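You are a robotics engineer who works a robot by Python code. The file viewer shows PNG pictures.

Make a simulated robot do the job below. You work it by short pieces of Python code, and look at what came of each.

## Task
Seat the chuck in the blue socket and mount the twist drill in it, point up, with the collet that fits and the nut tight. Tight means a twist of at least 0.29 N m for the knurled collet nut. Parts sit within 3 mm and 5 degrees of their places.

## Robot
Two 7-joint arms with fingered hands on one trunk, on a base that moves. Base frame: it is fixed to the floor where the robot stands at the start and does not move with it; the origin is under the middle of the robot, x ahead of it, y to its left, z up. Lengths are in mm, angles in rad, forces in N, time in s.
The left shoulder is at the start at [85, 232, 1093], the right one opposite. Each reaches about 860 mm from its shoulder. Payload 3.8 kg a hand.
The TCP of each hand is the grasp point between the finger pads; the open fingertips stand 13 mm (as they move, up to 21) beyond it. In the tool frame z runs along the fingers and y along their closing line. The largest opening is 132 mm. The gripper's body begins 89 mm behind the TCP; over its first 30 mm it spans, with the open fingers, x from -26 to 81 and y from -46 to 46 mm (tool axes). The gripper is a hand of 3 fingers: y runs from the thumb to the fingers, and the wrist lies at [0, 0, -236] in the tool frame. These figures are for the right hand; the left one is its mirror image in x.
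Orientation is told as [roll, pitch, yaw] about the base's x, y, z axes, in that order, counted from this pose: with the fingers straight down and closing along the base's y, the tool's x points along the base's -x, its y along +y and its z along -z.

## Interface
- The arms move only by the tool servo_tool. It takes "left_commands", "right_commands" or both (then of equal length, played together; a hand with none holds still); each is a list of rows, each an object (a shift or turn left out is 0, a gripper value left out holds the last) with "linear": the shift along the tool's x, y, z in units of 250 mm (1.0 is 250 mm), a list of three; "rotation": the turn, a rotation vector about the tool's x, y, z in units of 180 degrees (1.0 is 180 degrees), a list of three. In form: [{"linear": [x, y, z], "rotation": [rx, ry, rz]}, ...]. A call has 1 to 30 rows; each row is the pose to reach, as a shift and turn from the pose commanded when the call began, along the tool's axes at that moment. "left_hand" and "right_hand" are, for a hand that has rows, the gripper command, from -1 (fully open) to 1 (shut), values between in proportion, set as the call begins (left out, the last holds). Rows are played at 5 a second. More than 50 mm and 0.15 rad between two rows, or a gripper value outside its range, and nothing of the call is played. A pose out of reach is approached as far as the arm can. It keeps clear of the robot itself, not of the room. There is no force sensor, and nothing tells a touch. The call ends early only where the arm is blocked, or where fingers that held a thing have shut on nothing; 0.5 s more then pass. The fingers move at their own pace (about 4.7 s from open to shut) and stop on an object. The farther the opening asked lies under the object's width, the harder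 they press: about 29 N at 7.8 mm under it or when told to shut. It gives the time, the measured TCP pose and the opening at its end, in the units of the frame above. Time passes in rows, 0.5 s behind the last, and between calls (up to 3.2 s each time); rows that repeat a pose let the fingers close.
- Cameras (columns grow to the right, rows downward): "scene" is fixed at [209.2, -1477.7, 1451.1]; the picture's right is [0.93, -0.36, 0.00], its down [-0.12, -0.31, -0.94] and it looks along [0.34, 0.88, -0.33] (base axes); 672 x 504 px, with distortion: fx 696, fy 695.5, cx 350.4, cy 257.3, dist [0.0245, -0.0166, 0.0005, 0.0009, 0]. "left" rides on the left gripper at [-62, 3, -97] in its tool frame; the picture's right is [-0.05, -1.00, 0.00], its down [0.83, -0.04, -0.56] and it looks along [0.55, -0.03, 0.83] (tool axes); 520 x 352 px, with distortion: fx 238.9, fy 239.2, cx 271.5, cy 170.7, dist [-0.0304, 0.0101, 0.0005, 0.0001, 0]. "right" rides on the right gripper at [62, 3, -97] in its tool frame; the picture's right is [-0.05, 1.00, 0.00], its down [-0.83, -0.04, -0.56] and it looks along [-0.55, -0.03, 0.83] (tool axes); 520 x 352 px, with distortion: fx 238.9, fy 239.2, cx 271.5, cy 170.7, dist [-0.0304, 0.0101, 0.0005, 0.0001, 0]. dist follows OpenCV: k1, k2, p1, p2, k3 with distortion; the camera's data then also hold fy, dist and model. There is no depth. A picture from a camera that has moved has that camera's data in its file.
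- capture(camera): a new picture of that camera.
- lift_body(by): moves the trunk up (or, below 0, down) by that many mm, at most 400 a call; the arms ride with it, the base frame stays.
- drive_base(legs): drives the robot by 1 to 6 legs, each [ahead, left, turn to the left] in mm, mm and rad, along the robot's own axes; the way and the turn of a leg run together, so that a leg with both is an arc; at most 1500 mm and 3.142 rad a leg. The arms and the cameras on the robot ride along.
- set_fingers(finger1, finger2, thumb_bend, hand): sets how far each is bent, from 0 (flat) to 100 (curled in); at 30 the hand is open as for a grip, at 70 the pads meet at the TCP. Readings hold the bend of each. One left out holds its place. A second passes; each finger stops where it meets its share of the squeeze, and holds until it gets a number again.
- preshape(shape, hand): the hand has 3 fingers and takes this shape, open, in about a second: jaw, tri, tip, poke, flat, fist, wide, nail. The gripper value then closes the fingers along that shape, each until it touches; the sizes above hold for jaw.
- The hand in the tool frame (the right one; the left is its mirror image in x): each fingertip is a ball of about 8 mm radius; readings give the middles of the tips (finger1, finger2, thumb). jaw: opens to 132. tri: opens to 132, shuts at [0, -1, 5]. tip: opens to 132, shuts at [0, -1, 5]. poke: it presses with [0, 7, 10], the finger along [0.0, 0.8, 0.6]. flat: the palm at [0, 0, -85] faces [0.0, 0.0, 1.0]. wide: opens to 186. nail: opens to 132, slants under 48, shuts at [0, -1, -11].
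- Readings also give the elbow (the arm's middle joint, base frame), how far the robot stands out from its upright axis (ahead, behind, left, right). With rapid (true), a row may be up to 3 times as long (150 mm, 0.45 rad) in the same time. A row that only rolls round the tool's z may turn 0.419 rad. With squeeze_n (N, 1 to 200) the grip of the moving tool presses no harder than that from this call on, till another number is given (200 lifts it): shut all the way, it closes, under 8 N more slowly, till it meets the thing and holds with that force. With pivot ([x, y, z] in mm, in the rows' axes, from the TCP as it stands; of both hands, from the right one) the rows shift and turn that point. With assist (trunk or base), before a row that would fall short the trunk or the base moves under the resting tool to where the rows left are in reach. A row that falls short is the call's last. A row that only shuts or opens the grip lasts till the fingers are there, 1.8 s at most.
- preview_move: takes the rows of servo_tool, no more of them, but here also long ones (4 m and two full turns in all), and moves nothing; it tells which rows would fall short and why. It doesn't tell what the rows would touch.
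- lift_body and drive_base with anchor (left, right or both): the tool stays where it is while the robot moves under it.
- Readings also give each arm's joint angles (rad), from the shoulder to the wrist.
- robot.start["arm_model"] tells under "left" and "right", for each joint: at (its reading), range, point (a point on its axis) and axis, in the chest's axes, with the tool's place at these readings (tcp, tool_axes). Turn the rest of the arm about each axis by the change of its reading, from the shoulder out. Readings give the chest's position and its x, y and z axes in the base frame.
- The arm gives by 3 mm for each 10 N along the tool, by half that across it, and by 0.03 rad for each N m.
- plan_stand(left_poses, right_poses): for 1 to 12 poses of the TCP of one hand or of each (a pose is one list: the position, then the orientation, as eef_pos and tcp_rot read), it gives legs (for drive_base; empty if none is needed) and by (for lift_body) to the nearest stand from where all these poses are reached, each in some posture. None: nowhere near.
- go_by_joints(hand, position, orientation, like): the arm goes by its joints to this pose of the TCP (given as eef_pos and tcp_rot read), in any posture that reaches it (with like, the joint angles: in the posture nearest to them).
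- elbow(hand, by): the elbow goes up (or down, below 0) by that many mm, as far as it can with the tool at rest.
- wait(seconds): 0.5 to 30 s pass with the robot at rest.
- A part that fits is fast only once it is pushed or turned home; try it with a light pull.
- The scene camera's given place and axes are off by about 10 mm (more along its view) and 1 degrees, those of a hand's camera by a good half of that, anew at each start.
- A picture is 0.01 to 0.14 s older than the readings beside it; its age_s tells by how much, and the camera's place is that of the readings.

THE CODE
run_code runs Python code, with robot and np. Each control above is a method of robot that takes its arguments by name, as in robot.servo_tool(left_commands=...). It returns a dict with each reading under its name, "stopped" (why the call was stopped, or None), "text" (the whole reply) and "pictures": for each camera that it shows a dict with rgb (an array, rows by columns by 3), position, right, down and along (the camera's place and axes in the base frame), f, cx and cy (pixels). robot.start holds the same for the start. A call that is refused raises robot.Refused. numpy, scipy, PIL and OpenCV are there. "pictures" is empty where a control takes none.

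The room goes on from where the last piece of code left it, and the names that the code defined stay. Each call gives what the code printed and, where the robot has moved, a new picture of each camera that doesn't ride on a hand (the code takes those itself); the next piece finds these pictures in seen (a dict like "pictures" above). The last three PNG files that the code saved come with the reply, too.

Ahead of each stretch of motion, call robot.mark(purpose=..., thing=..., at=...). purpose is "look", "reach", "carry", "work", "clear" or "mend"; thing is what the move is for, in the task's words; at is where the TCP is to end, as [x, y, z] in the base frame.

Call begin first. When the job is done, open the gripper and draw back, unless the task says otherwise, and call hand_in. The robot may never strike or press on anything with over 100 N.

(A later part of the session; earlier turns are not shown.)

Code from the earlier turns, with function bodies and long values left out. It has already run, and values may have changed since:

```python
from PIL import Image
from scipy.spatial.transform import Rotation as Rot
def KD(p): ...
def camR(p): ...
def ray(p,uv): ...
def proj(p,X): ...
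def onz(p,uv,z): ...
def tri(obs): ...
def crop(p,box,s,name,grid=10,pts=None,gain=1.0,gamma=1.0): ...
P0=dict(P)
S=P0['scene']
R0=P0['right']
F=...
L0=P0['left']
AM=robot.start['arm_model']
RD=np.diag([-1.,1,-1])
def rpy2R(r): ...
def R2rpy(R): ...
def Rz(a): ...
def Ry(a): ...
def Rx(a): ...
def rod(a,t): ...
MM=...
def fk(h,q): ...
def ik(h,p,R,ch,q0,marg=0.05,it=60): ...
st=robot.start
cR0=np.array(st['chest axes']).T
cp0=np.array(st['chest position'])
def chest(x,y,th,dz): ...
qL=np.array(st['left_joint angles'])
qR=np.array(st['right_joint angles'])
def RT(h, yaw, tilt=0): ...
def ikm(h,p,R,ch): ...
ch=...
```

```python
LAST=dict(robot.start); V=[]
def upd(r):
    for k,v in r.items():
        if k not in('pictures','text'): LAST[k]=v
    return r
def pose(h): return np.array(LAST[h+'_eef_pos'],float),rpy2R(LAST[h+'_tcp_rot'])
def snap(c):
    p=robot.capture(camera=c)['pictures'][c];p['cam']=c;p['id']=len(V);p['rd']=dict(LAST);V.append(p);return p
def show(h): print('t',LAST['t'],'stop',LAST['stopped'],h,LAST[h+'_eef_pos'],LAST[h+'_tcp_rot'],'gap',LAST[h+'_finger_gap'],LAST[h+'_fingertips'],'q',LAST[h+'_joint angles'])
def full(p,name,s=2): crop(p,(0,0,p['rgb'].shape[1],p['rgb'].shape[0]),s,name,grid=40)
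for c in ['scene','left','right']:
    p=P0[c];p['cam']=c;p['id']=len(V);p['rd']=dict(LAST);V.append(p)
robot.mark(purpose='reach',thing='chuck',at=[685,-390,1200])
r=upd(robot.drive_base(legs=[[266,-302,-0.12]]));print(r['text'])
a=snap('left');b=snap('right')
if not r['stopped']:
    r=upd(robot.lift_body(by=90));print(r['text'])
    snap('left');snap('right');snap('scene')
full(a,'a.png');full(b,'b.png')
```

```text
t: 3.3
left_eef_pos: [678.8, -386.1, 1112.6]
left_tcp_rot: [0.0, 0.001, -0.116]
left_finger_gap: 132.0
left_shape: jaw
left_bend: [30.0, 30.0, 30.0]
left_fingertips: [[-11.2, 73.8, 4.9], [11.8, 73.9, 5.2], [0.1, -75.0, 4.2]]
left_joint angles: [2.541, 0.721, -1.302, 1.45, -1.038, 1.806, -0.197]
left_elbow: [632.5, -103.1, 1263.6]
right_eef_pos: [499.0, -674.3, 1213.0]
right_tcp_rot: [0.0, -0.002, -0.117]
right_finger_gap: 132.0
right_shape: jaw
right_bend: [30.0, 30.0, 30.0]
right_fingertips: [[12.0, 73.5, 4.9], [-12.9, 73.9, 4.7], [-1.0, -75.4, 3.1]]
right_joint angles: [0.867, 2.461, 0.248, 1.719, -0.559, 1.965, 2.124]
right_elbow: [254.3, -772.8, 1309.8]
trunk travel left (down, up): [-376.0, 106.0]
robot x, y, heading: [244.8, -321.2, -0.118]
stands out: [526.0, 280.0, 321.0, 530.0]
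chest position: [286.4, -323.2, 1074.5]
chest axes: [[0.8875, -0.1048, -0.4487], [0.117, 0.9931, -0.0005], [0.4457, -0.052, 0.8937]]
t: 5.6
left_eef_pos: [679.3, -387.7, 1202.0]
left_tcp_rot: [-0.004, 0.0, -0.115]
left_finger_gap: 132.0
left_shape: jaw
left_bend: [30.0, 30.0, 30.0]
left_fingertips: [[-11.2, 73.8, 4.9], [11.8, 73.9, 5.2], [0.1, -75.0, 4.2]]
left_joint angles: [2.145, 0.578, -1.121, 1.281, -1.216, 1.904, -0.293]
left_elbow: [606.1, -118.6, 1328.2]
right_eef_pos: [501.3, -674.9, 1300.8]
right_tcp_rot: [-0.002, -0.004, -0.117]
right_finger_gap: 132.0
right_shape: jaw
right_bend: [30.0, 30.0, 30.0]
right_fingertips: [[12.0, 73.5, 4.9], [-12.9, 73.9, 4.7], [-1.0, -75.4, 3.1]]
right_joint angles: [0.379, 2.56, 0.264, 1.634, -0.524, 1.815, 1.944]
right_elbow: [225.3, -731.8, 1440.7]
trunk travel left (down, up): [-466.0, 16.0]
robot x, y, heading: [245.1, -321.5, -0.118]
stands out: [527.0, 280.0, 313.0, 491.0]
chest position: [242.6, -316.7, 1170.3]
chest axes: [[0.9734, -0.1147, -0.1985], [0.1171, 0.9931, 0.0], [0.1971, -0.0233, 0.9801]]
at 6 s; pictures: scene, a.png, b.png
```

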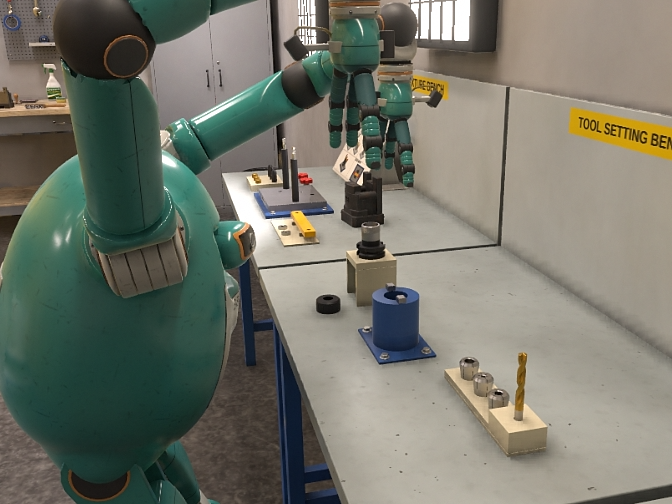

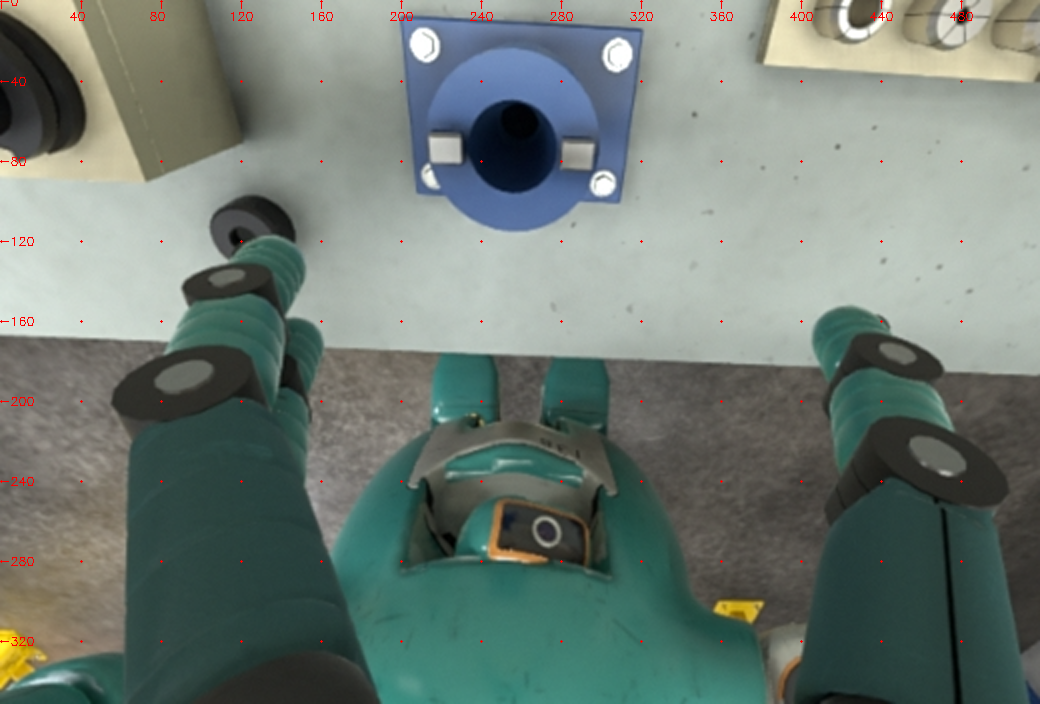

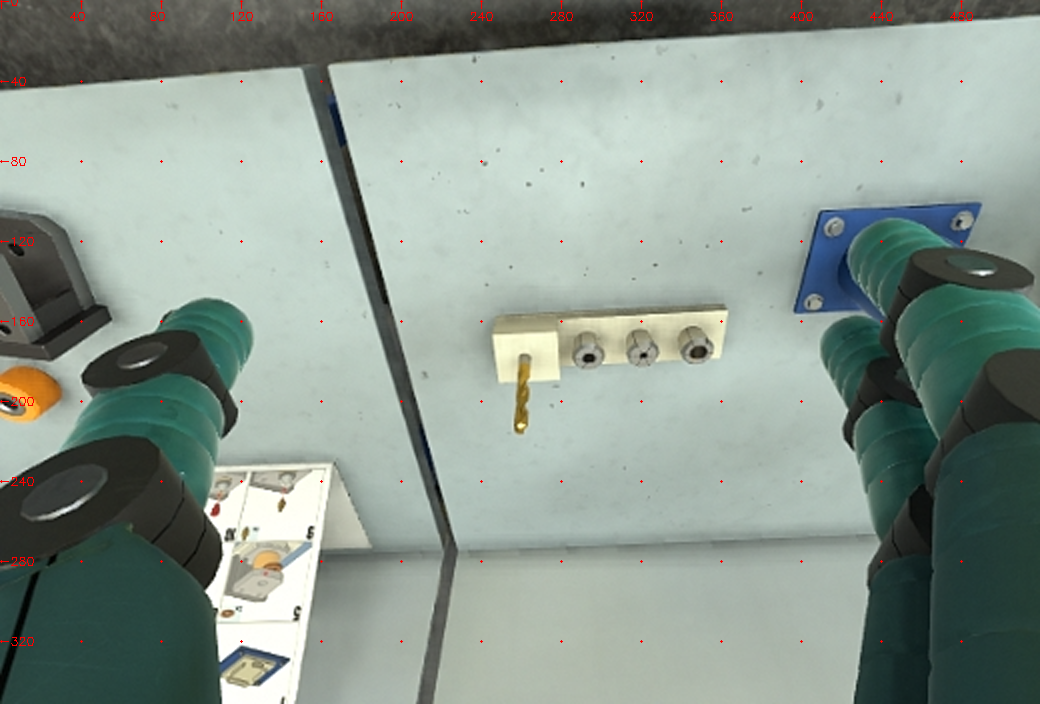

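```python
for p in V:
    if p['cam']=='scene':continue
    h=p['cam'];t=np.array(p['rd'][h+'_eef_pos']);R=rpy2R(p['rd'][h+'_tcp_rot'])
    ch=(np.array(p['rd']['chest position']),np.array(p['rd']['chest axes']).T)
    x,Q,_,_=fk(h,p['rd'][h+'_joint angles']);x=ch[1]@x+ch[0];Q=ch[1]@Q
    print(p['id'],h,p['position'],R.T@(p['position']-t),Q.T@(p['position']-x),(camR(p)@R).ravel())
def chnow(): return np.array(LAST['chest position']),np.array(LAST['chest axes']).T
ch=chnow();qL=np.array(LAST['left_joint angles'])
for h,nm,p,yaw,t in [('left','chup',[789,-107,1115],1.57,0),('left','sockup',[729,-370,1115],0,0),('left','nut',[671,-137,850],1.57,.45),('left','nutup',[729,-370,1160],1.57,.45),
      ('right','col',[755,-687,890],-0.8,0),('right','colup',[729,-370,1080],0.6,0),('right','dr',[746,-755,960],0,1.1),('right','dr',[746,-755,960],0.6,1.1),('right','drup',[729,-370,1140],0.6,1.1),('right','drup',[729,-370,1140],1.2,1.1)]:
        q,e,el=ik(h,p,RT(h,yaw,t),ch,qL if h=='left' else [2,1,-1.3,1.5,-1.2,1.5,2]);print(h,nm,yaw,q.round(2),round(e,1),el.round())
for yaw in np.arange(3,-3.1,-1):
        q,e,el=ik('left',[729,-370,1030],RT('left',yaw,.42),ch,qL);print('  cone',yaw,q.round(2),round(e,1))
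full(V[5],'a.png');full(V[6],'b.png')
```

```text
1 left [ 500.6  -15.3 1209.2] [-60.694   3.163 -97.543] [-61.926   2.894 -96.303] [-0.055 -0.998 -0.     0.83  -0.046 -0.555  0.554 -0.031  0.832]
2 right [ 233.8 -320.9 1311.6] [  62.1    3.8 -100.1] [ 61.561   3.831 -99.138] [-0.052  0.999  0.001 -0.831 -0.043 -0.554 -0.554 -0.029  0.832]
3 left [ 742.  -389.9 1210. ] [-63.118   3.54  -97.463] [-62.227   5.246 -97.599] [-0.05  -0.999 -0.001  0.832 -0.041 -0.554  0.553 -0.028  0.833]
4 right [ 438.5 -663.8 1312.3] [ 61.113   3.366 -99.422] [  63.793    4.326 -100.347] [-0.052  0.999 -0.    -0.831 -0.043 -0.555 -0.554 -0.028  0.832]
5 left [ 743.5 -390.7 1300.2] [-64.12    3.994 -98.217] [-63.81    3.399 -98.039] [-0.051 -0.999  0.002  0.831 -0.043 -0.555  0.554 -0.027  0.832]
6 right [ 439.1 -665.4 1400.4] [ 62.485   1.975 -99.855] [ 62.962   1.901 -98.605] [-0.052  0.999  0.    -0.832 -0.043 -0.554 -0.553 -0.029  0.833]
left chup 1.57 [ 2.11  1.21 -1.65  1.45 -1.14  1.61  0.76] 0.0 [ 555.   77. 1326.]
left sockup 0 [ 2.2   0.65 -1.57  1.32 -1.06  1.56 -0.36] 0.0 [ 600. -101. 1341.]
left nut 1.57 [ 1.16  1.44 -1.28  2.02 -1.4   0.85  0.82] 0.0 [ 496.  182. 1172.]
left nutup 1.57 [ 2.02  0.92 -1.28  1.53 -1.05  1.33  1.21] 0.0 [ 602.   -4. 1309.]
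right col -0.8 [ 1.73  1.11 -1.76  1.38 -1.3   1.19  2.81] 0.0 [ 489. -779. 1229.]
right colup 0.6 [ 2.17  0.62 -1.61  1.35 -1.08  1.48  1.97] 0.0 [ 546. -606. 1329.]
right dr 0 [ 0.63  1.63 -0.74  2.08 -2.81  0.53  2.95] 12.9 [ 288. -881. 1180.]
right dr 0.6 [ 0.72  1.62 -0.89  1.66 -0.21  0.43  0.06] 0.0 [ 296. -880. 1182.]
right drup 0.6 [ 1.31  0.87 -0.67  2.27 -2.31  1.25  2.42] 0.0 [ 507. -756. 1121.]
right drup 1.2 [ 1.5   1.15 -0.99  1.94 -1.18  0.65  1.26] 0.0 [ 472. -800. 1200.]
  cone 3.0 [ 1.53  0.53 -0.88  1.84 -2.09  1.9   2.95] 0.0
  cone 2.0 [ 1.86  0.91 -1.38  1.82 -1.48  1.1   1.88] 0.0
  cone 1.0 [ 1.81  0.77 -1.33  1.4  -1.05  1.36  0.53] 0.0
  cone 0.0 [ 2.02  0.44 -1.7   0.87 -0.78  1.72 -0.66] 0.0
  cone -1.0 [ 2.15  0.24 -1.9   0.8  -0.87  1.81 -1.6 ] 0.0
  cone -2.0 [ 2.21  0.38 -1.76  1.3  -1.26  1.61 -2.21] 0.0
  cone -3.0 [ 2.14  0.65 -1.63  1.77 -1.6   1.37 -2.88] 0.0
at 6 s; pictures: a.png, b.png
```

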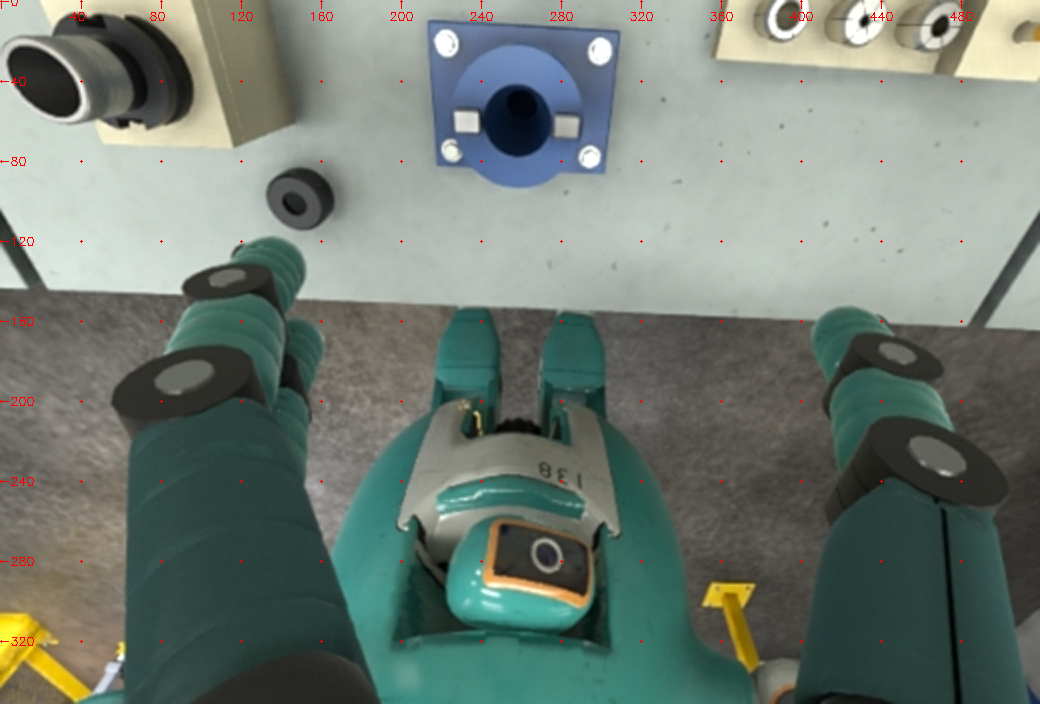

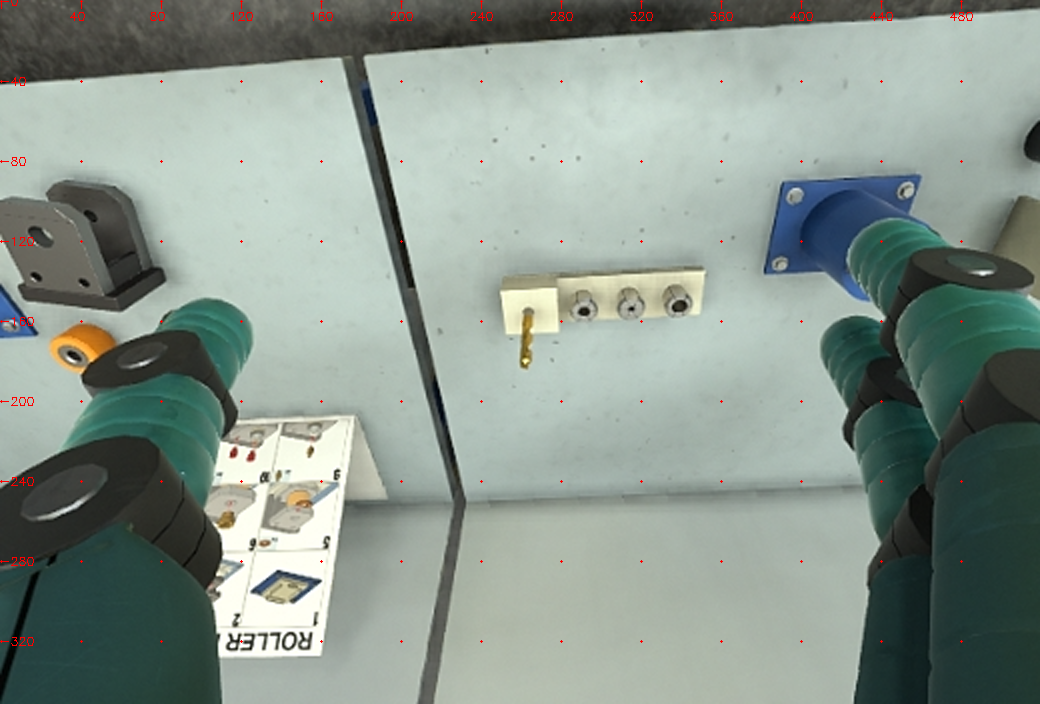

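```python
from scipy.spatial.transform import Slerp
CMD={h:pose(h) for h in('left','right')}
CMD['left']=(np.array([680.,-387.3,1202.3]),rpy2R([-0.002,0,-0.116]))
CMD['right']=(np.array([500.6,-675.,1301.8]),rpy2R([-0.001,-0.003,-0.117]))
def gv(gap): return float(np.clip(1-2*gap/132,-1,1))
def path(h,wps,step=40,ang=0.13,blend=0,start=None,ease=True):
    p0,R0_=start or CMD[h]
    ps=[p0];Rs=[R0_]
    for w in wps:
        ps.append(np.array(w[0],float));Rs.append(Rs[-1] if w[1] is None else w[1])
    d=[max(np.linalg.norm(ps[i+1]-ps[i])/(wps[i][2] if len(wps[i])>2 else step),Rot.from_matrix(Rs[i].T@Rs[i+1]).magnitude()/ang,1e-3) for i in range(len(wps))]
    s=np.r_[0,np.cumsum(d)];L=s[-1];ps=np.array(ps);sl=Slerp(s,Rot.from_matrix(Rs))
    if ease and L>1.5:
        n=int(np.ceil(L+1));w=np.ones(n);w[0]=w[-1]=.5
    else: n=int(np.ceil(L));w=np.ones(n)
    ts=np.clip(np.cumsum(w)/w.sum()*L,0,L);out=[]
    for t in ts:
        b=min(blend,t,L-t);tt=np.linspace(t-b,t+b,9)
        out.append((np.array([np.interp(tt,s,ps[:,k]).mean() for k in range(3)]),sl(t).as_matrix()))
    return out
def rows(h,poses):
    p0,R=CMD[h]
    return [dict(linear=(R.T@(p-p0)/250).tolist(),rotation=(Rot.from_matrix(R.T@Q).as_rotvec()/np.pi).tolist()) for p,Q in poses]
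LOG=[]
def dev(h):
    p,R=pose(h);return p-CMD[h][0],Rot.from_matrix(R@CMD[h][1].T).as_rotvec()
def play(grip={},**kw):
    ps={h:kw.pop(h) for h in('left','right') if h in kw}
    n=max(len(v) for v in ps.values())
    for h in ps: ps[h]=ps[h]+[ps[h][-1]]*(n-len(ps[h]))
    for i in range(0,n,30):
        a=dict(kw)
        for h in ps:
            a[h+'_commands']=rows(h,ps[h][i:i+30])
            if h in grip and i==0:a[h+'_hand']=grip[h]
        r=upd(robot.servo_tool(**a))
        for h in ps:
            CMD[h]=ps[h][i:i+30][-1];LOG.append((h,CMD[h],dict(LAST)));show(h);print('   cmd',CMD[h][0],'dev',*dev(h))
        if r['stopped']: print(r['text']);break
    return r
def prev(h,poses):
    k=max(1,int(np.ceil(len(poses)/30)));ps=poses[::-1][::k][::-1]
    t=robot.preview_move(**{h+'_commands':rows(h,ps)})['text'];print(t);return t
print(tri([(V[5],(22,38.5)),(R0,(375.8,294.4)),(S,(370.2,224.2))]))
ps=path('left',[([775,-118,1062],RT('left',-0.12))])
print(len(ps));prev('left',ps)
```

```text
(array([ 757.08 , -129.794, 1022.218]), [array([-13.1, -19.6]), array([-6. , -3.6]), array([-8.8, -3.7])])
9
every row is in reach
left fingertips at the last pose, as now bent (base frame): [[795.0, -46.0, 1058.0], [772.0, -43.0, 1058.0], [766.0, -192.0, 1059.0]]
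at 6 s; pictures: scene
```

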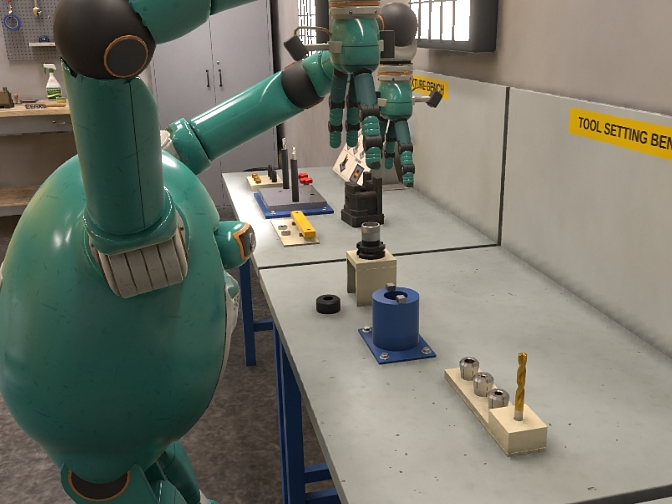

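```python
crop(V[3],(190,0,330,125),8,'a.png')
crop(V[5],(0,0,180,125),7,'b.png')
crop(V[5],(205,0,520,125),5,'c.png')
```

```text
at 6 s; pictures: a.png, b.png, c.png
```

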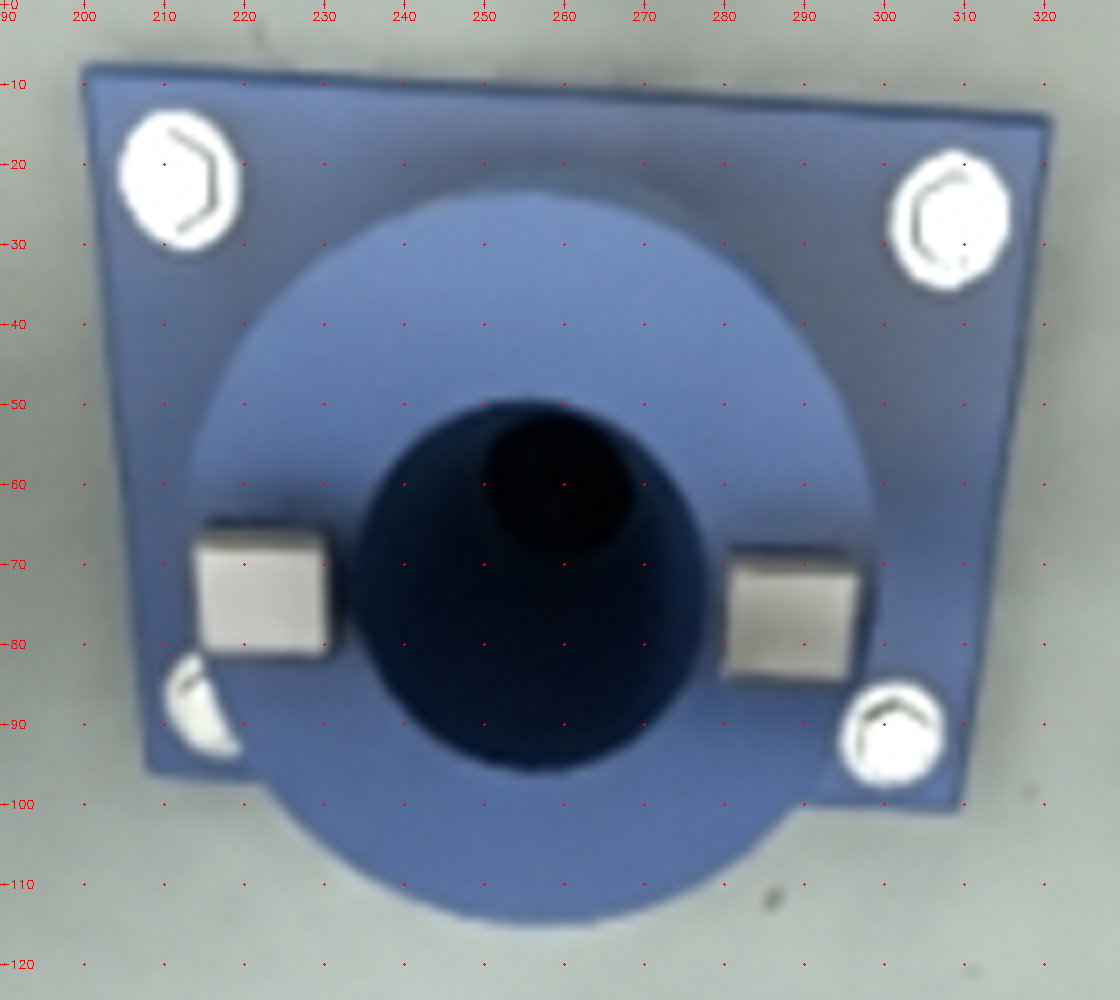

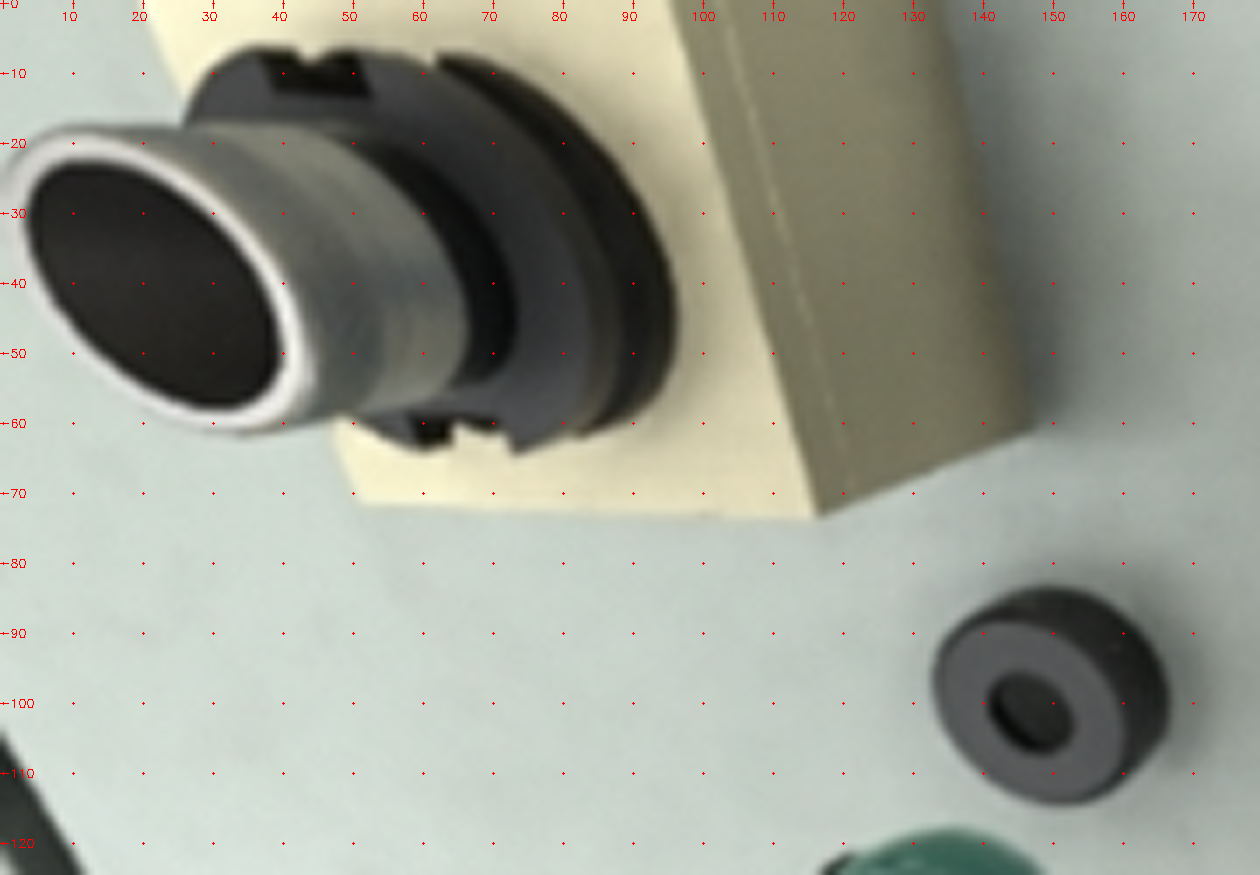

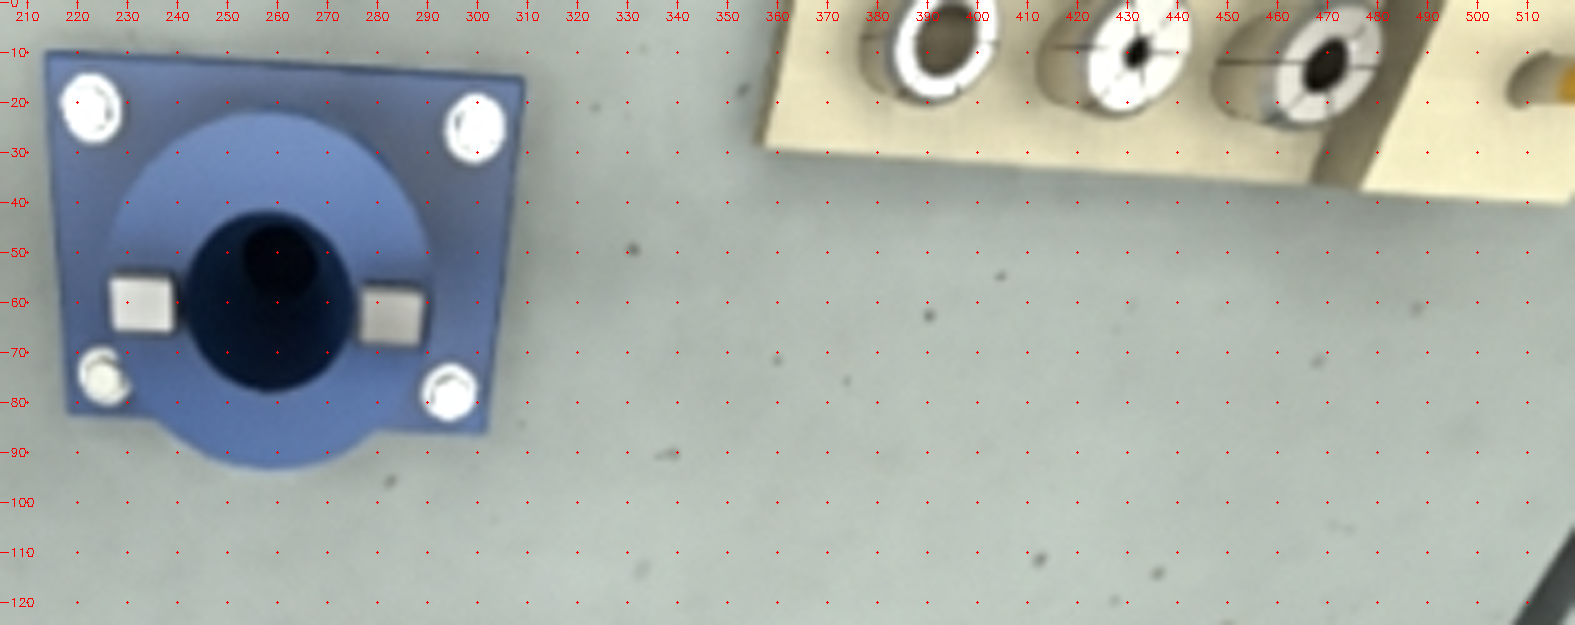

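```python
crop(V[4],(235,60,500,225),6,'a.png')
crop(V[6],(235,60,470,195),6,'b.png')
```

```text
at 6 s; pictures: a.png, b.png
```

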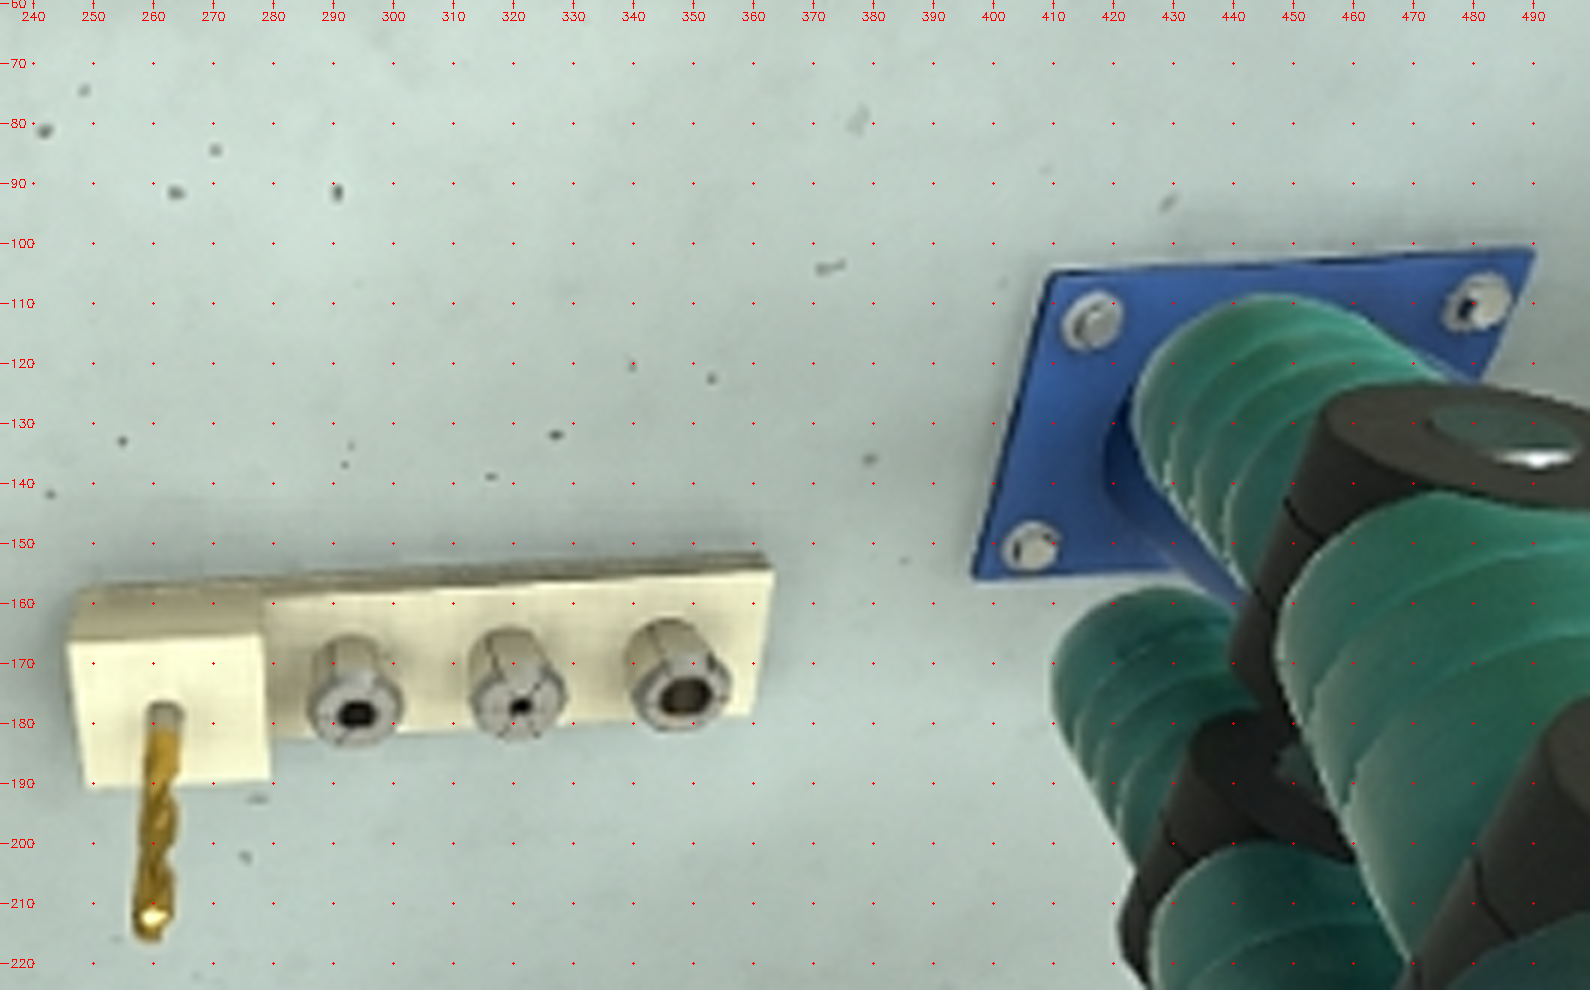

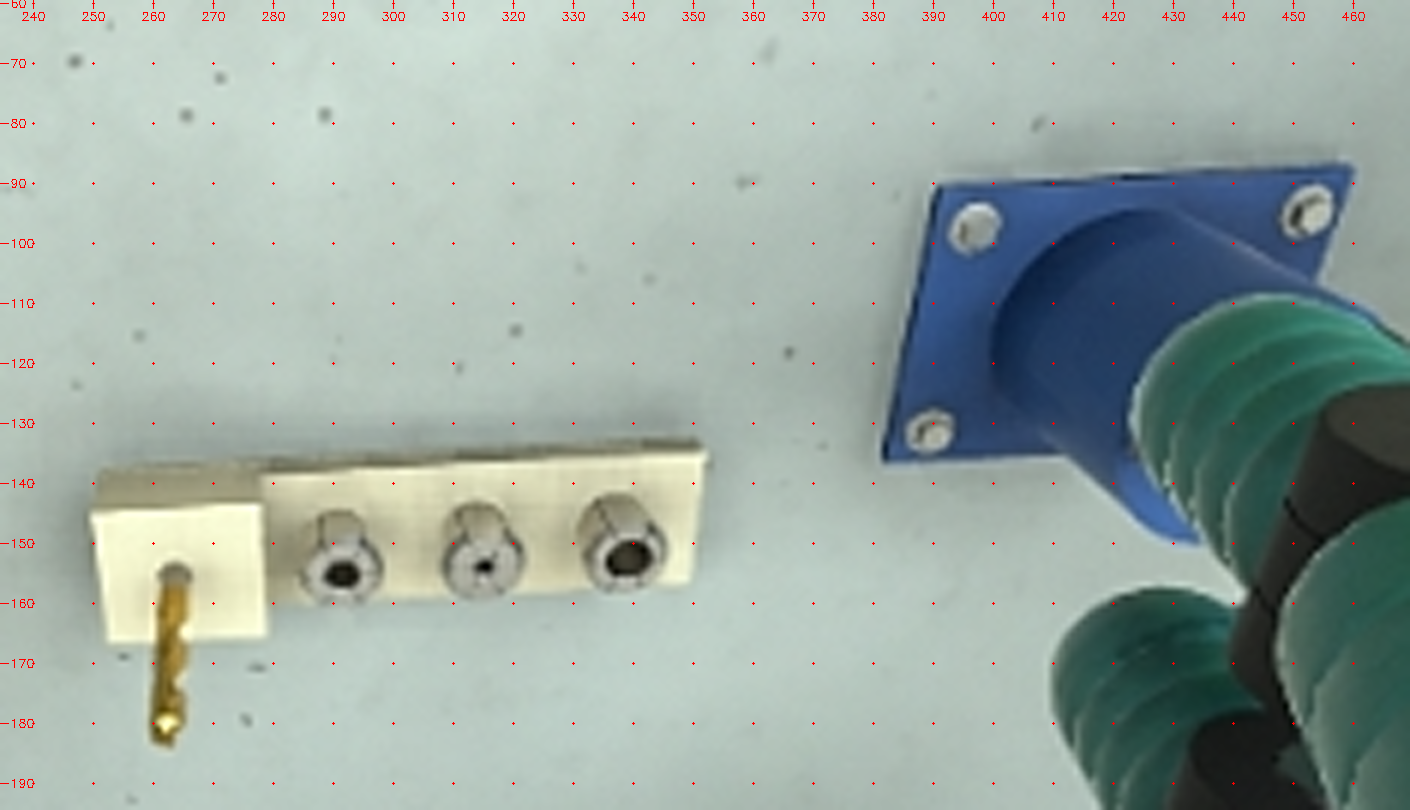

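```python
def orth(M): U,_,W=np.linalg.svd(M);return U@W
MT={'left':np.array([-62.3,3.3,-97.4]),'right':np.array([62.3,3.3,-97.4])}
MR={'right':orth(np.array([[-0.052,0.9987,0],[-0.831,-0.043,-0.5545],[-0.5537,-0.029,0.8322]])),'left':orth(np.array([[-0.052,-0.9987,0],[0.831,-0.043,-0.5545],[0.5537,-0.029,0.8322]]))}
OBS={}
def ob(i,**k):
    for n,uv in k.items(): OBS[(i,n)]=np.array(uv,float)
for k,(a,b) in F.items(): ob(0,**{k:a});ob(2,**{k:b})
ob(0,c1=(468.8,360.3),c2=(483,375.3),c3=(498.2,392.6),blkA=(508.3,432.5),blkB=(488.4,409),blkC=(547,426.3),blkD=(524.5,403.3),rkA=(444.2,369.6),tip=(522.2,353.2),drillb=(518.2,418.2))
ob(2,blkC=(115.8,255),blkD=(139.2,255.6),rkA=(205,236.6),rkB=(206.6,251.2))
ob(3,plA=(309.5,100.8),plB=(207.8,96.2),plC=(321,15),plD=(199.7,8.7),key1=(288.3,77.3),key2=(222.3,74.2))
ob(5,plA=(302,86.3),plB=(218,82.2),plC=(309.6,15.4),plD=(213.6,10.3),key1=(282.8,63),key2=(233,60.4),chuck=(22.3,40.9),nut=(146.8,101.4),stA=(116.3,73.6),stB=(51.2,71.4),
   c1=(393.3,7.6),c2=(431.8,10.2),c3=(469.6,12.6),rkA=(357.6,29),blkB=(476.5,37.3),blkA=(518,40.2))
ob(4,plA=(410.3,105.3),plB=(490.3,101.5),plC=(397.3,156),blkA=(245.8,166.3),blkB=(277.8,165),blkC=(248.6,190.8),blkD=(279.3,189.3),rkA=(363.2,154.4),rkB=(359.6,178.2),c3=(293.8,178.4),c2=(321.1,177.1),c1=(348.7,175.5),drillb=(261.9,178.7),tip=(259.5,213.6))
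ob(6,plA=(391,90.7),plB=(460,87.2),plC=(382.3,136.6),blkA=(249.6,144.6),blkB=(278,143.3),blkC=(252.2,166.6),blkD=(279,165.4),rkA=(352,134.7),rkB=(349.3,156.4),c3=(291.5,155.1),c2=(315.2,153.8),c1=(339,152.6),drillb=(263.6,155.5),tip=(262.3,181))
ZG={}
for g,ns in dict(pl='plA plB plC plD',key='key1 key2',st='stA stB stC stD',c='c1 c2 c3',blk='blkA blkB blkC blkD drillb',rk='rkA rkB').items():
    for n in ns.split():ZG[n]=g
PT={};CAL={c:np.zeros(9) for c in('scene','left','right')};DV={}
def tcp0(p):
    h=p['cam'];t=np.array(p['rd'][h+'_eef_pos']);R=rpy2R(p['rd'][h+'_tcp_rot'])
    R2=orth(camR(p)).T@MR[h];Rm=orth(R+R2);t2=p['position']-Rm@MT[h]
    return (t+t2)/2,Rm
def rv(v): 
    t=np.linalg.norm(v);return np.eye(3) if t<1e-12 else rod(v/t,t)
def tcpv(p,d=None):
    if 'T0' not in p:p['T0']=tcp0(p)
    d=DV.get(p['id'],np.zeros(6)) if d is None else d
    return p['T0'][0]+d[:3],rv(d[3:]/1000)@p['T0'][1]
def cam(p,c=None,d=None):
    h=p['cam'];c=CAL[h] if c is None else c
    if h=='scene': pos=p['position']+c[:3];R=rv(c[3:6]/1000)@orth(camR(p))
    else:
        t,Q=tcpv(p,d);pos=t+Q@(MT[h]+c[:3]);R=rv(c[3:6]/1000)@MR[h]@Q.T
    return dict(rgb=p['rgb'],position=pos,right=R[0],down=R[1],along=R[2],f=p['f']*(1+c[6]/1000),fy=p['fy']*(1+c[6]/1000),cx=p['cx']+c[7],cy=p['cy']+c[8],dist=p['dist'])
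def proj(p,X):
    c=(np.atleast_2d(X)-p['position'])@camR(p).T;x=c[:,0]/c[:,2];y=c[:,1]/c[:,2];r=x*x+y*y;k1,k2,p1,p2,_=p['dist'];k=1+k1*r+k2*r*r
    return np.c_[(x*k+2*p1*x*y+p2*(r+2*x*x))*p['f']+p['cx'],(y*k+p1*(r+2*y*y)+2*p2*x*y)*p['fy']+p['cy']]
from scipy.sparse import lil_matrix
EXTRA=[]
def BA(verbose=True,si=(3,.5,.5)):
    cnt={}
    for i,n in OBS:cnt[n]=cnt.get(n,0)+1
    names=[n for n in cnt if cnt[n]>1];ni={n:i for i,n in enumerate(names)}
    for n in names:
        if n not in PT:PT[n]=tri([(cam(V[i]),uv) for (i,m),uv in OBS.items() if m==n])[0]
    vs=sorted({i for i,n in OBS if n in ni});hv=[i for i in vs if V[i]['cam']!='scene']
    grp=[ZG.get(n,'bench' if n[0]=='_' else n) for n in names];gs=sorted(set(grp));gi=np.array([gs.index(g) for g in grp])
    cs=['scene','left','right'];o1=27;o2=o1+6*len(hv);o3=o2+2*len(names)
    x0=np.r_[np.concatenate([CAL[c] for c in cs]),np.concatenate([DV.get(i,np.zeros(6)) for i in hv]),np.array([PT[n][:2] for n in names]).ravel(),[np.mean([PT[n][2] for n,g2 in zip(names,grp) if g2==g]) for g in gs]]
    sg=np.r_[[15,15,15,17,17,17,*si],[6,6,6,10,10,10,*si]*2,[.7,.7,.7,1.6,1.6,1.6]*len(hv)]
    vo={i:([ni[n] for (j,n) in OBS if j==i and n in ni],np.array([uv for (j,n),uv in OBS.items() if j==i and n in ni])) for i in vs}
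    def rview(x,i):
        X=np.c_[x[o2:o3].reshape(-1,2),x[o3:][gi]];k=cs.index(V[i]['cam']);d=x[o1+6*hv.index(i):][:6] if i in hv else None
        return ((proj(cam(V[i],x[9*k:9*k+9],d),X[vo[i][0]])-vo[i][1])/0.3).ravel()
    x=x0.copy()
    for it in range(8):
        H=np.zeros((len(x),len(x)));g=np.zeros(len(x));H[:o2,:o2]=np.diag(1/sg**2);g[:o2]=x[:o2]/sg**2
        for i in vs:
            r0=rview(x,i);k=cs.index(V[i]['cam']);J=np.zeros((len(r0),len(x)));idx=np.repeat(vo[i][0],2);rr=np.arange(len(r0))
            for j in list(range(9*k,9*k+9))+(list(range(o1+6*hv.index(i),o1+6*hv.index(i)+6)) if i in hv else []):
                y=x.copy();y[j]+=.01;J[:,j]=(rview(y,i)-r0)/.01
            for a in (0,1):
                y=x.copy();y[o2+a:o3:2]+=.01;J[rr,o2+2*idx+a]=(rview(y,i)-r0)/.01
            y=x.copy();y[o3:]+=.01;J[rr,o3+gi[idx]]=(rview(y,i)-r0)/.01
            w=1/np.sqrt(1+(r0/1.5)**2) if it<4 else 1/(1+(r0/2.5)**2)
            H+=J.T@(J*w[:,None]);g+=J.T@(r0*w)
        for h,fn in EXTRA:
            k=cs.index(h);c=x[9*k:9*k+9];r0=fn(c);J=np.array([(fn(c+.01*e)-r0)/.01 for e in np.eye(9)]).T
            H[9*k:9*k+9,9*k:9*k+9]+=J.T@J;g[9*k:9*k+9]+=J.T@r0
        x-=np.linalg.solve(H+1e-6*np.eye(len(x)),g)
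    sd=np.sqrt(np.diag(np.linalg.inv(H+1e-6*np.eye(len(x)))))
    for k,c in enumerate(cs):CAL[c]=x[9*k:9*k+9].copy();print(c,CAL[c].round(1),'sd',sd[9*k:9*k+9].round(1))
    for k,i in enumerate(hv):DV[i]=x[o1+6*k:][:6].copy()
    X=np.c_[x[o2:o3].reshape(-1,2),x[o3:][gi]]
    for n in names:PT[n]=X[ni[n]]
    for i in vs:
        e=np.linalg.norm(rview(x,i).reshape(-1,2),axis=1)*.3
        if verbose:print(i,V[i]['cam'],len(e),'med',np.median(e).round(2),DV.get(i,np.zeros(0)).round(1),[(names[j],round(float(v),1)) for j,v in zip(vo[i][0],e) if v>1.2])
    if verbose:print({n:PT[n].round(1).tolist() for n in names if n[0]!='_'})
    if 'bench' in gs: globals()['ZB']=x[o3+gs.index('bench')];print('bench',ZB)
ob(5,_a=(331.2,49.4),_b=(390.3,62.6),_c=(412.5,111.5),_d=(436.2,114.2),_e=(282.7,95.8),_f=(404.7,54.8))
ob(4,_a=(379.3,136),_b=(327.1,131.9),_c=(290.7,91.5),_d=(263.8,91.5),_e=(429.2,93.2),_f=(316.2,138.9))
ob(6,_a=(365.9,118.2),_b=(320.4,114.5),_c=(288.6,78.6),_d=(265.5,78.7),_e=(407.3,80.1),_f=(311,120.8))
ob(3,_e=(286.1,111.9));ob(2,_a=(217.3,223.3),_b=(175.2,217.4),_f=(168,220.9),_e=(246.8,200.7))
BA()
```

```text
scene [-17.4   2.6  -1.9 -11.9  15.1 -10.2   0.5   0.    0. ] sd [6.  5.4 5.5 2.7 4.  3.4 2.8 0.5 0.5]
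left [ 4.7  1.  -6.3 -3.9 -3.   1.2  0.2  0.  -0.2] sd [4.5 4.4 4.2 4.3 3.1 3.1 2.6 0.4 0.5]
right [ -7.6  -1.1   6.1 -10.7   6.   -0.2   1.6  -0.    0.2] sd [4.1 4.  4.2 3.6 2.7 2.7 2.8 0.5 0.5]
0 scene 21 med 0.22 [] []
2 right 25 med 0.25 [ 0.   0.   0.3  0.3 -0.1 -0.5] []
3 left 7 med 0.16 [-0.1 -0.1  0.2 -0.6 -0.3  0.2] []
4 right 20 med 0.18 [-0.2 -0.1 -0.7 -0.8  1.1  0.4] []
5 left 22 med 0.16 [ 0.   0.1 -0.2  0.5  0.1 -0.1] []
6 right 20 med 0.1 [ 0.3  0.1  0.3  0.5 -0.6  0. ] []
{'sock': [687.9, -370.1, 963.0], 'nut': [622.7, -163.2, 889.3], 'chuck': [732.6, -135.3, 1033.0], 'key1': [683.6, -402.2, 972.6], 'key2': [690.7, -338.3, 972.6], 'plA': [625.6, -438.4, 868.0], 'plB': [642.0, -290.7, 868.0], 'plC': [732.9, -450.2, 868.0], 'stA': [684.0, -174.8, 963.2], 'stB': [693.3, -86.5, 963.2], 'stC': [772.6, -184.1, 963.2], 'c1': [736.4, -561.4, 908.6], 'c2': [730.8, -616.1, 908.6], 'c3': [724.9, -670.9, 908.6], 'blkA': [684.7, -762.2, 903.1], 'blkB': [692.0, -697.9, 903.1], 'drillb': [718.2, -735.8, 903.1], 'blkC': [744.0, -768.5, 903.1], 'blkD': [750.6, -704.1, 903.1], 'rkA': [711.0, -524.2, 878.7], 'tip': [717.8, -735.1, 1006.4], 'rkB': [769.4, -530.6, 878.7], 'plD': [748.6, -302.5, 868.0]}
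bench 863.3672806699341
at 6 s; pictures: none, as the robot has not moved
```

```python
def tcam(p,c=None):
    h=p['cam'];c=CAL[h] if c is None else c;R=rv(c[3:6]/1000)@MR[h]
    return dict(rgb=p['rgb'],position=MT[h]+c[:3],right=R[0],down=R[1],along=R[2],f=p['f']*(1+c[6]/1000),fy=p['fy']*(1+c[6]/1000),cx=p['cx']+c[7],cy=p['cy']+c[8],dist=p['dist'])
def ball(C,X,r,n=40):
    d=np.array(X)-C['position'];L=np.linalg.norm(d);d/=L;a=np.cross(d,[0,0,1.]);a/=np.linalg.norm(a);b=np.cross(d,a);t=np.linspace(0,2*np.pi,n,endpoint=False)[:,None];s=r/L
    return proj(C,C['position']+100*(d*np.sqrt(1-s*s)+s*(a*np.cos(t)+b*np.sin(t))))
for i,nm in((5,'a.png'),(6,'b.png')):
    p=V[i];C=tcam(p);T=p['rd'][p['cam']+'_fingertips']
    pts=np.vstack([ball(C,X,r) for X,r in zip(T,(8,8,9))])
    crop(p,(70,100,180,210),7,'t1.png',pts=pts);crop(p,(385,100,495,210),7,'t2.png',pts=pts)
    Image.fromarray(np.hstack([np.array(Image.open('t1.png')),np.array(Image.open('t2.png'))])).save(nm)
import os;os.remove('t1.png');os.remove('t2.png')
```

```text
at 6 s; pictures: a.png, b.png
```

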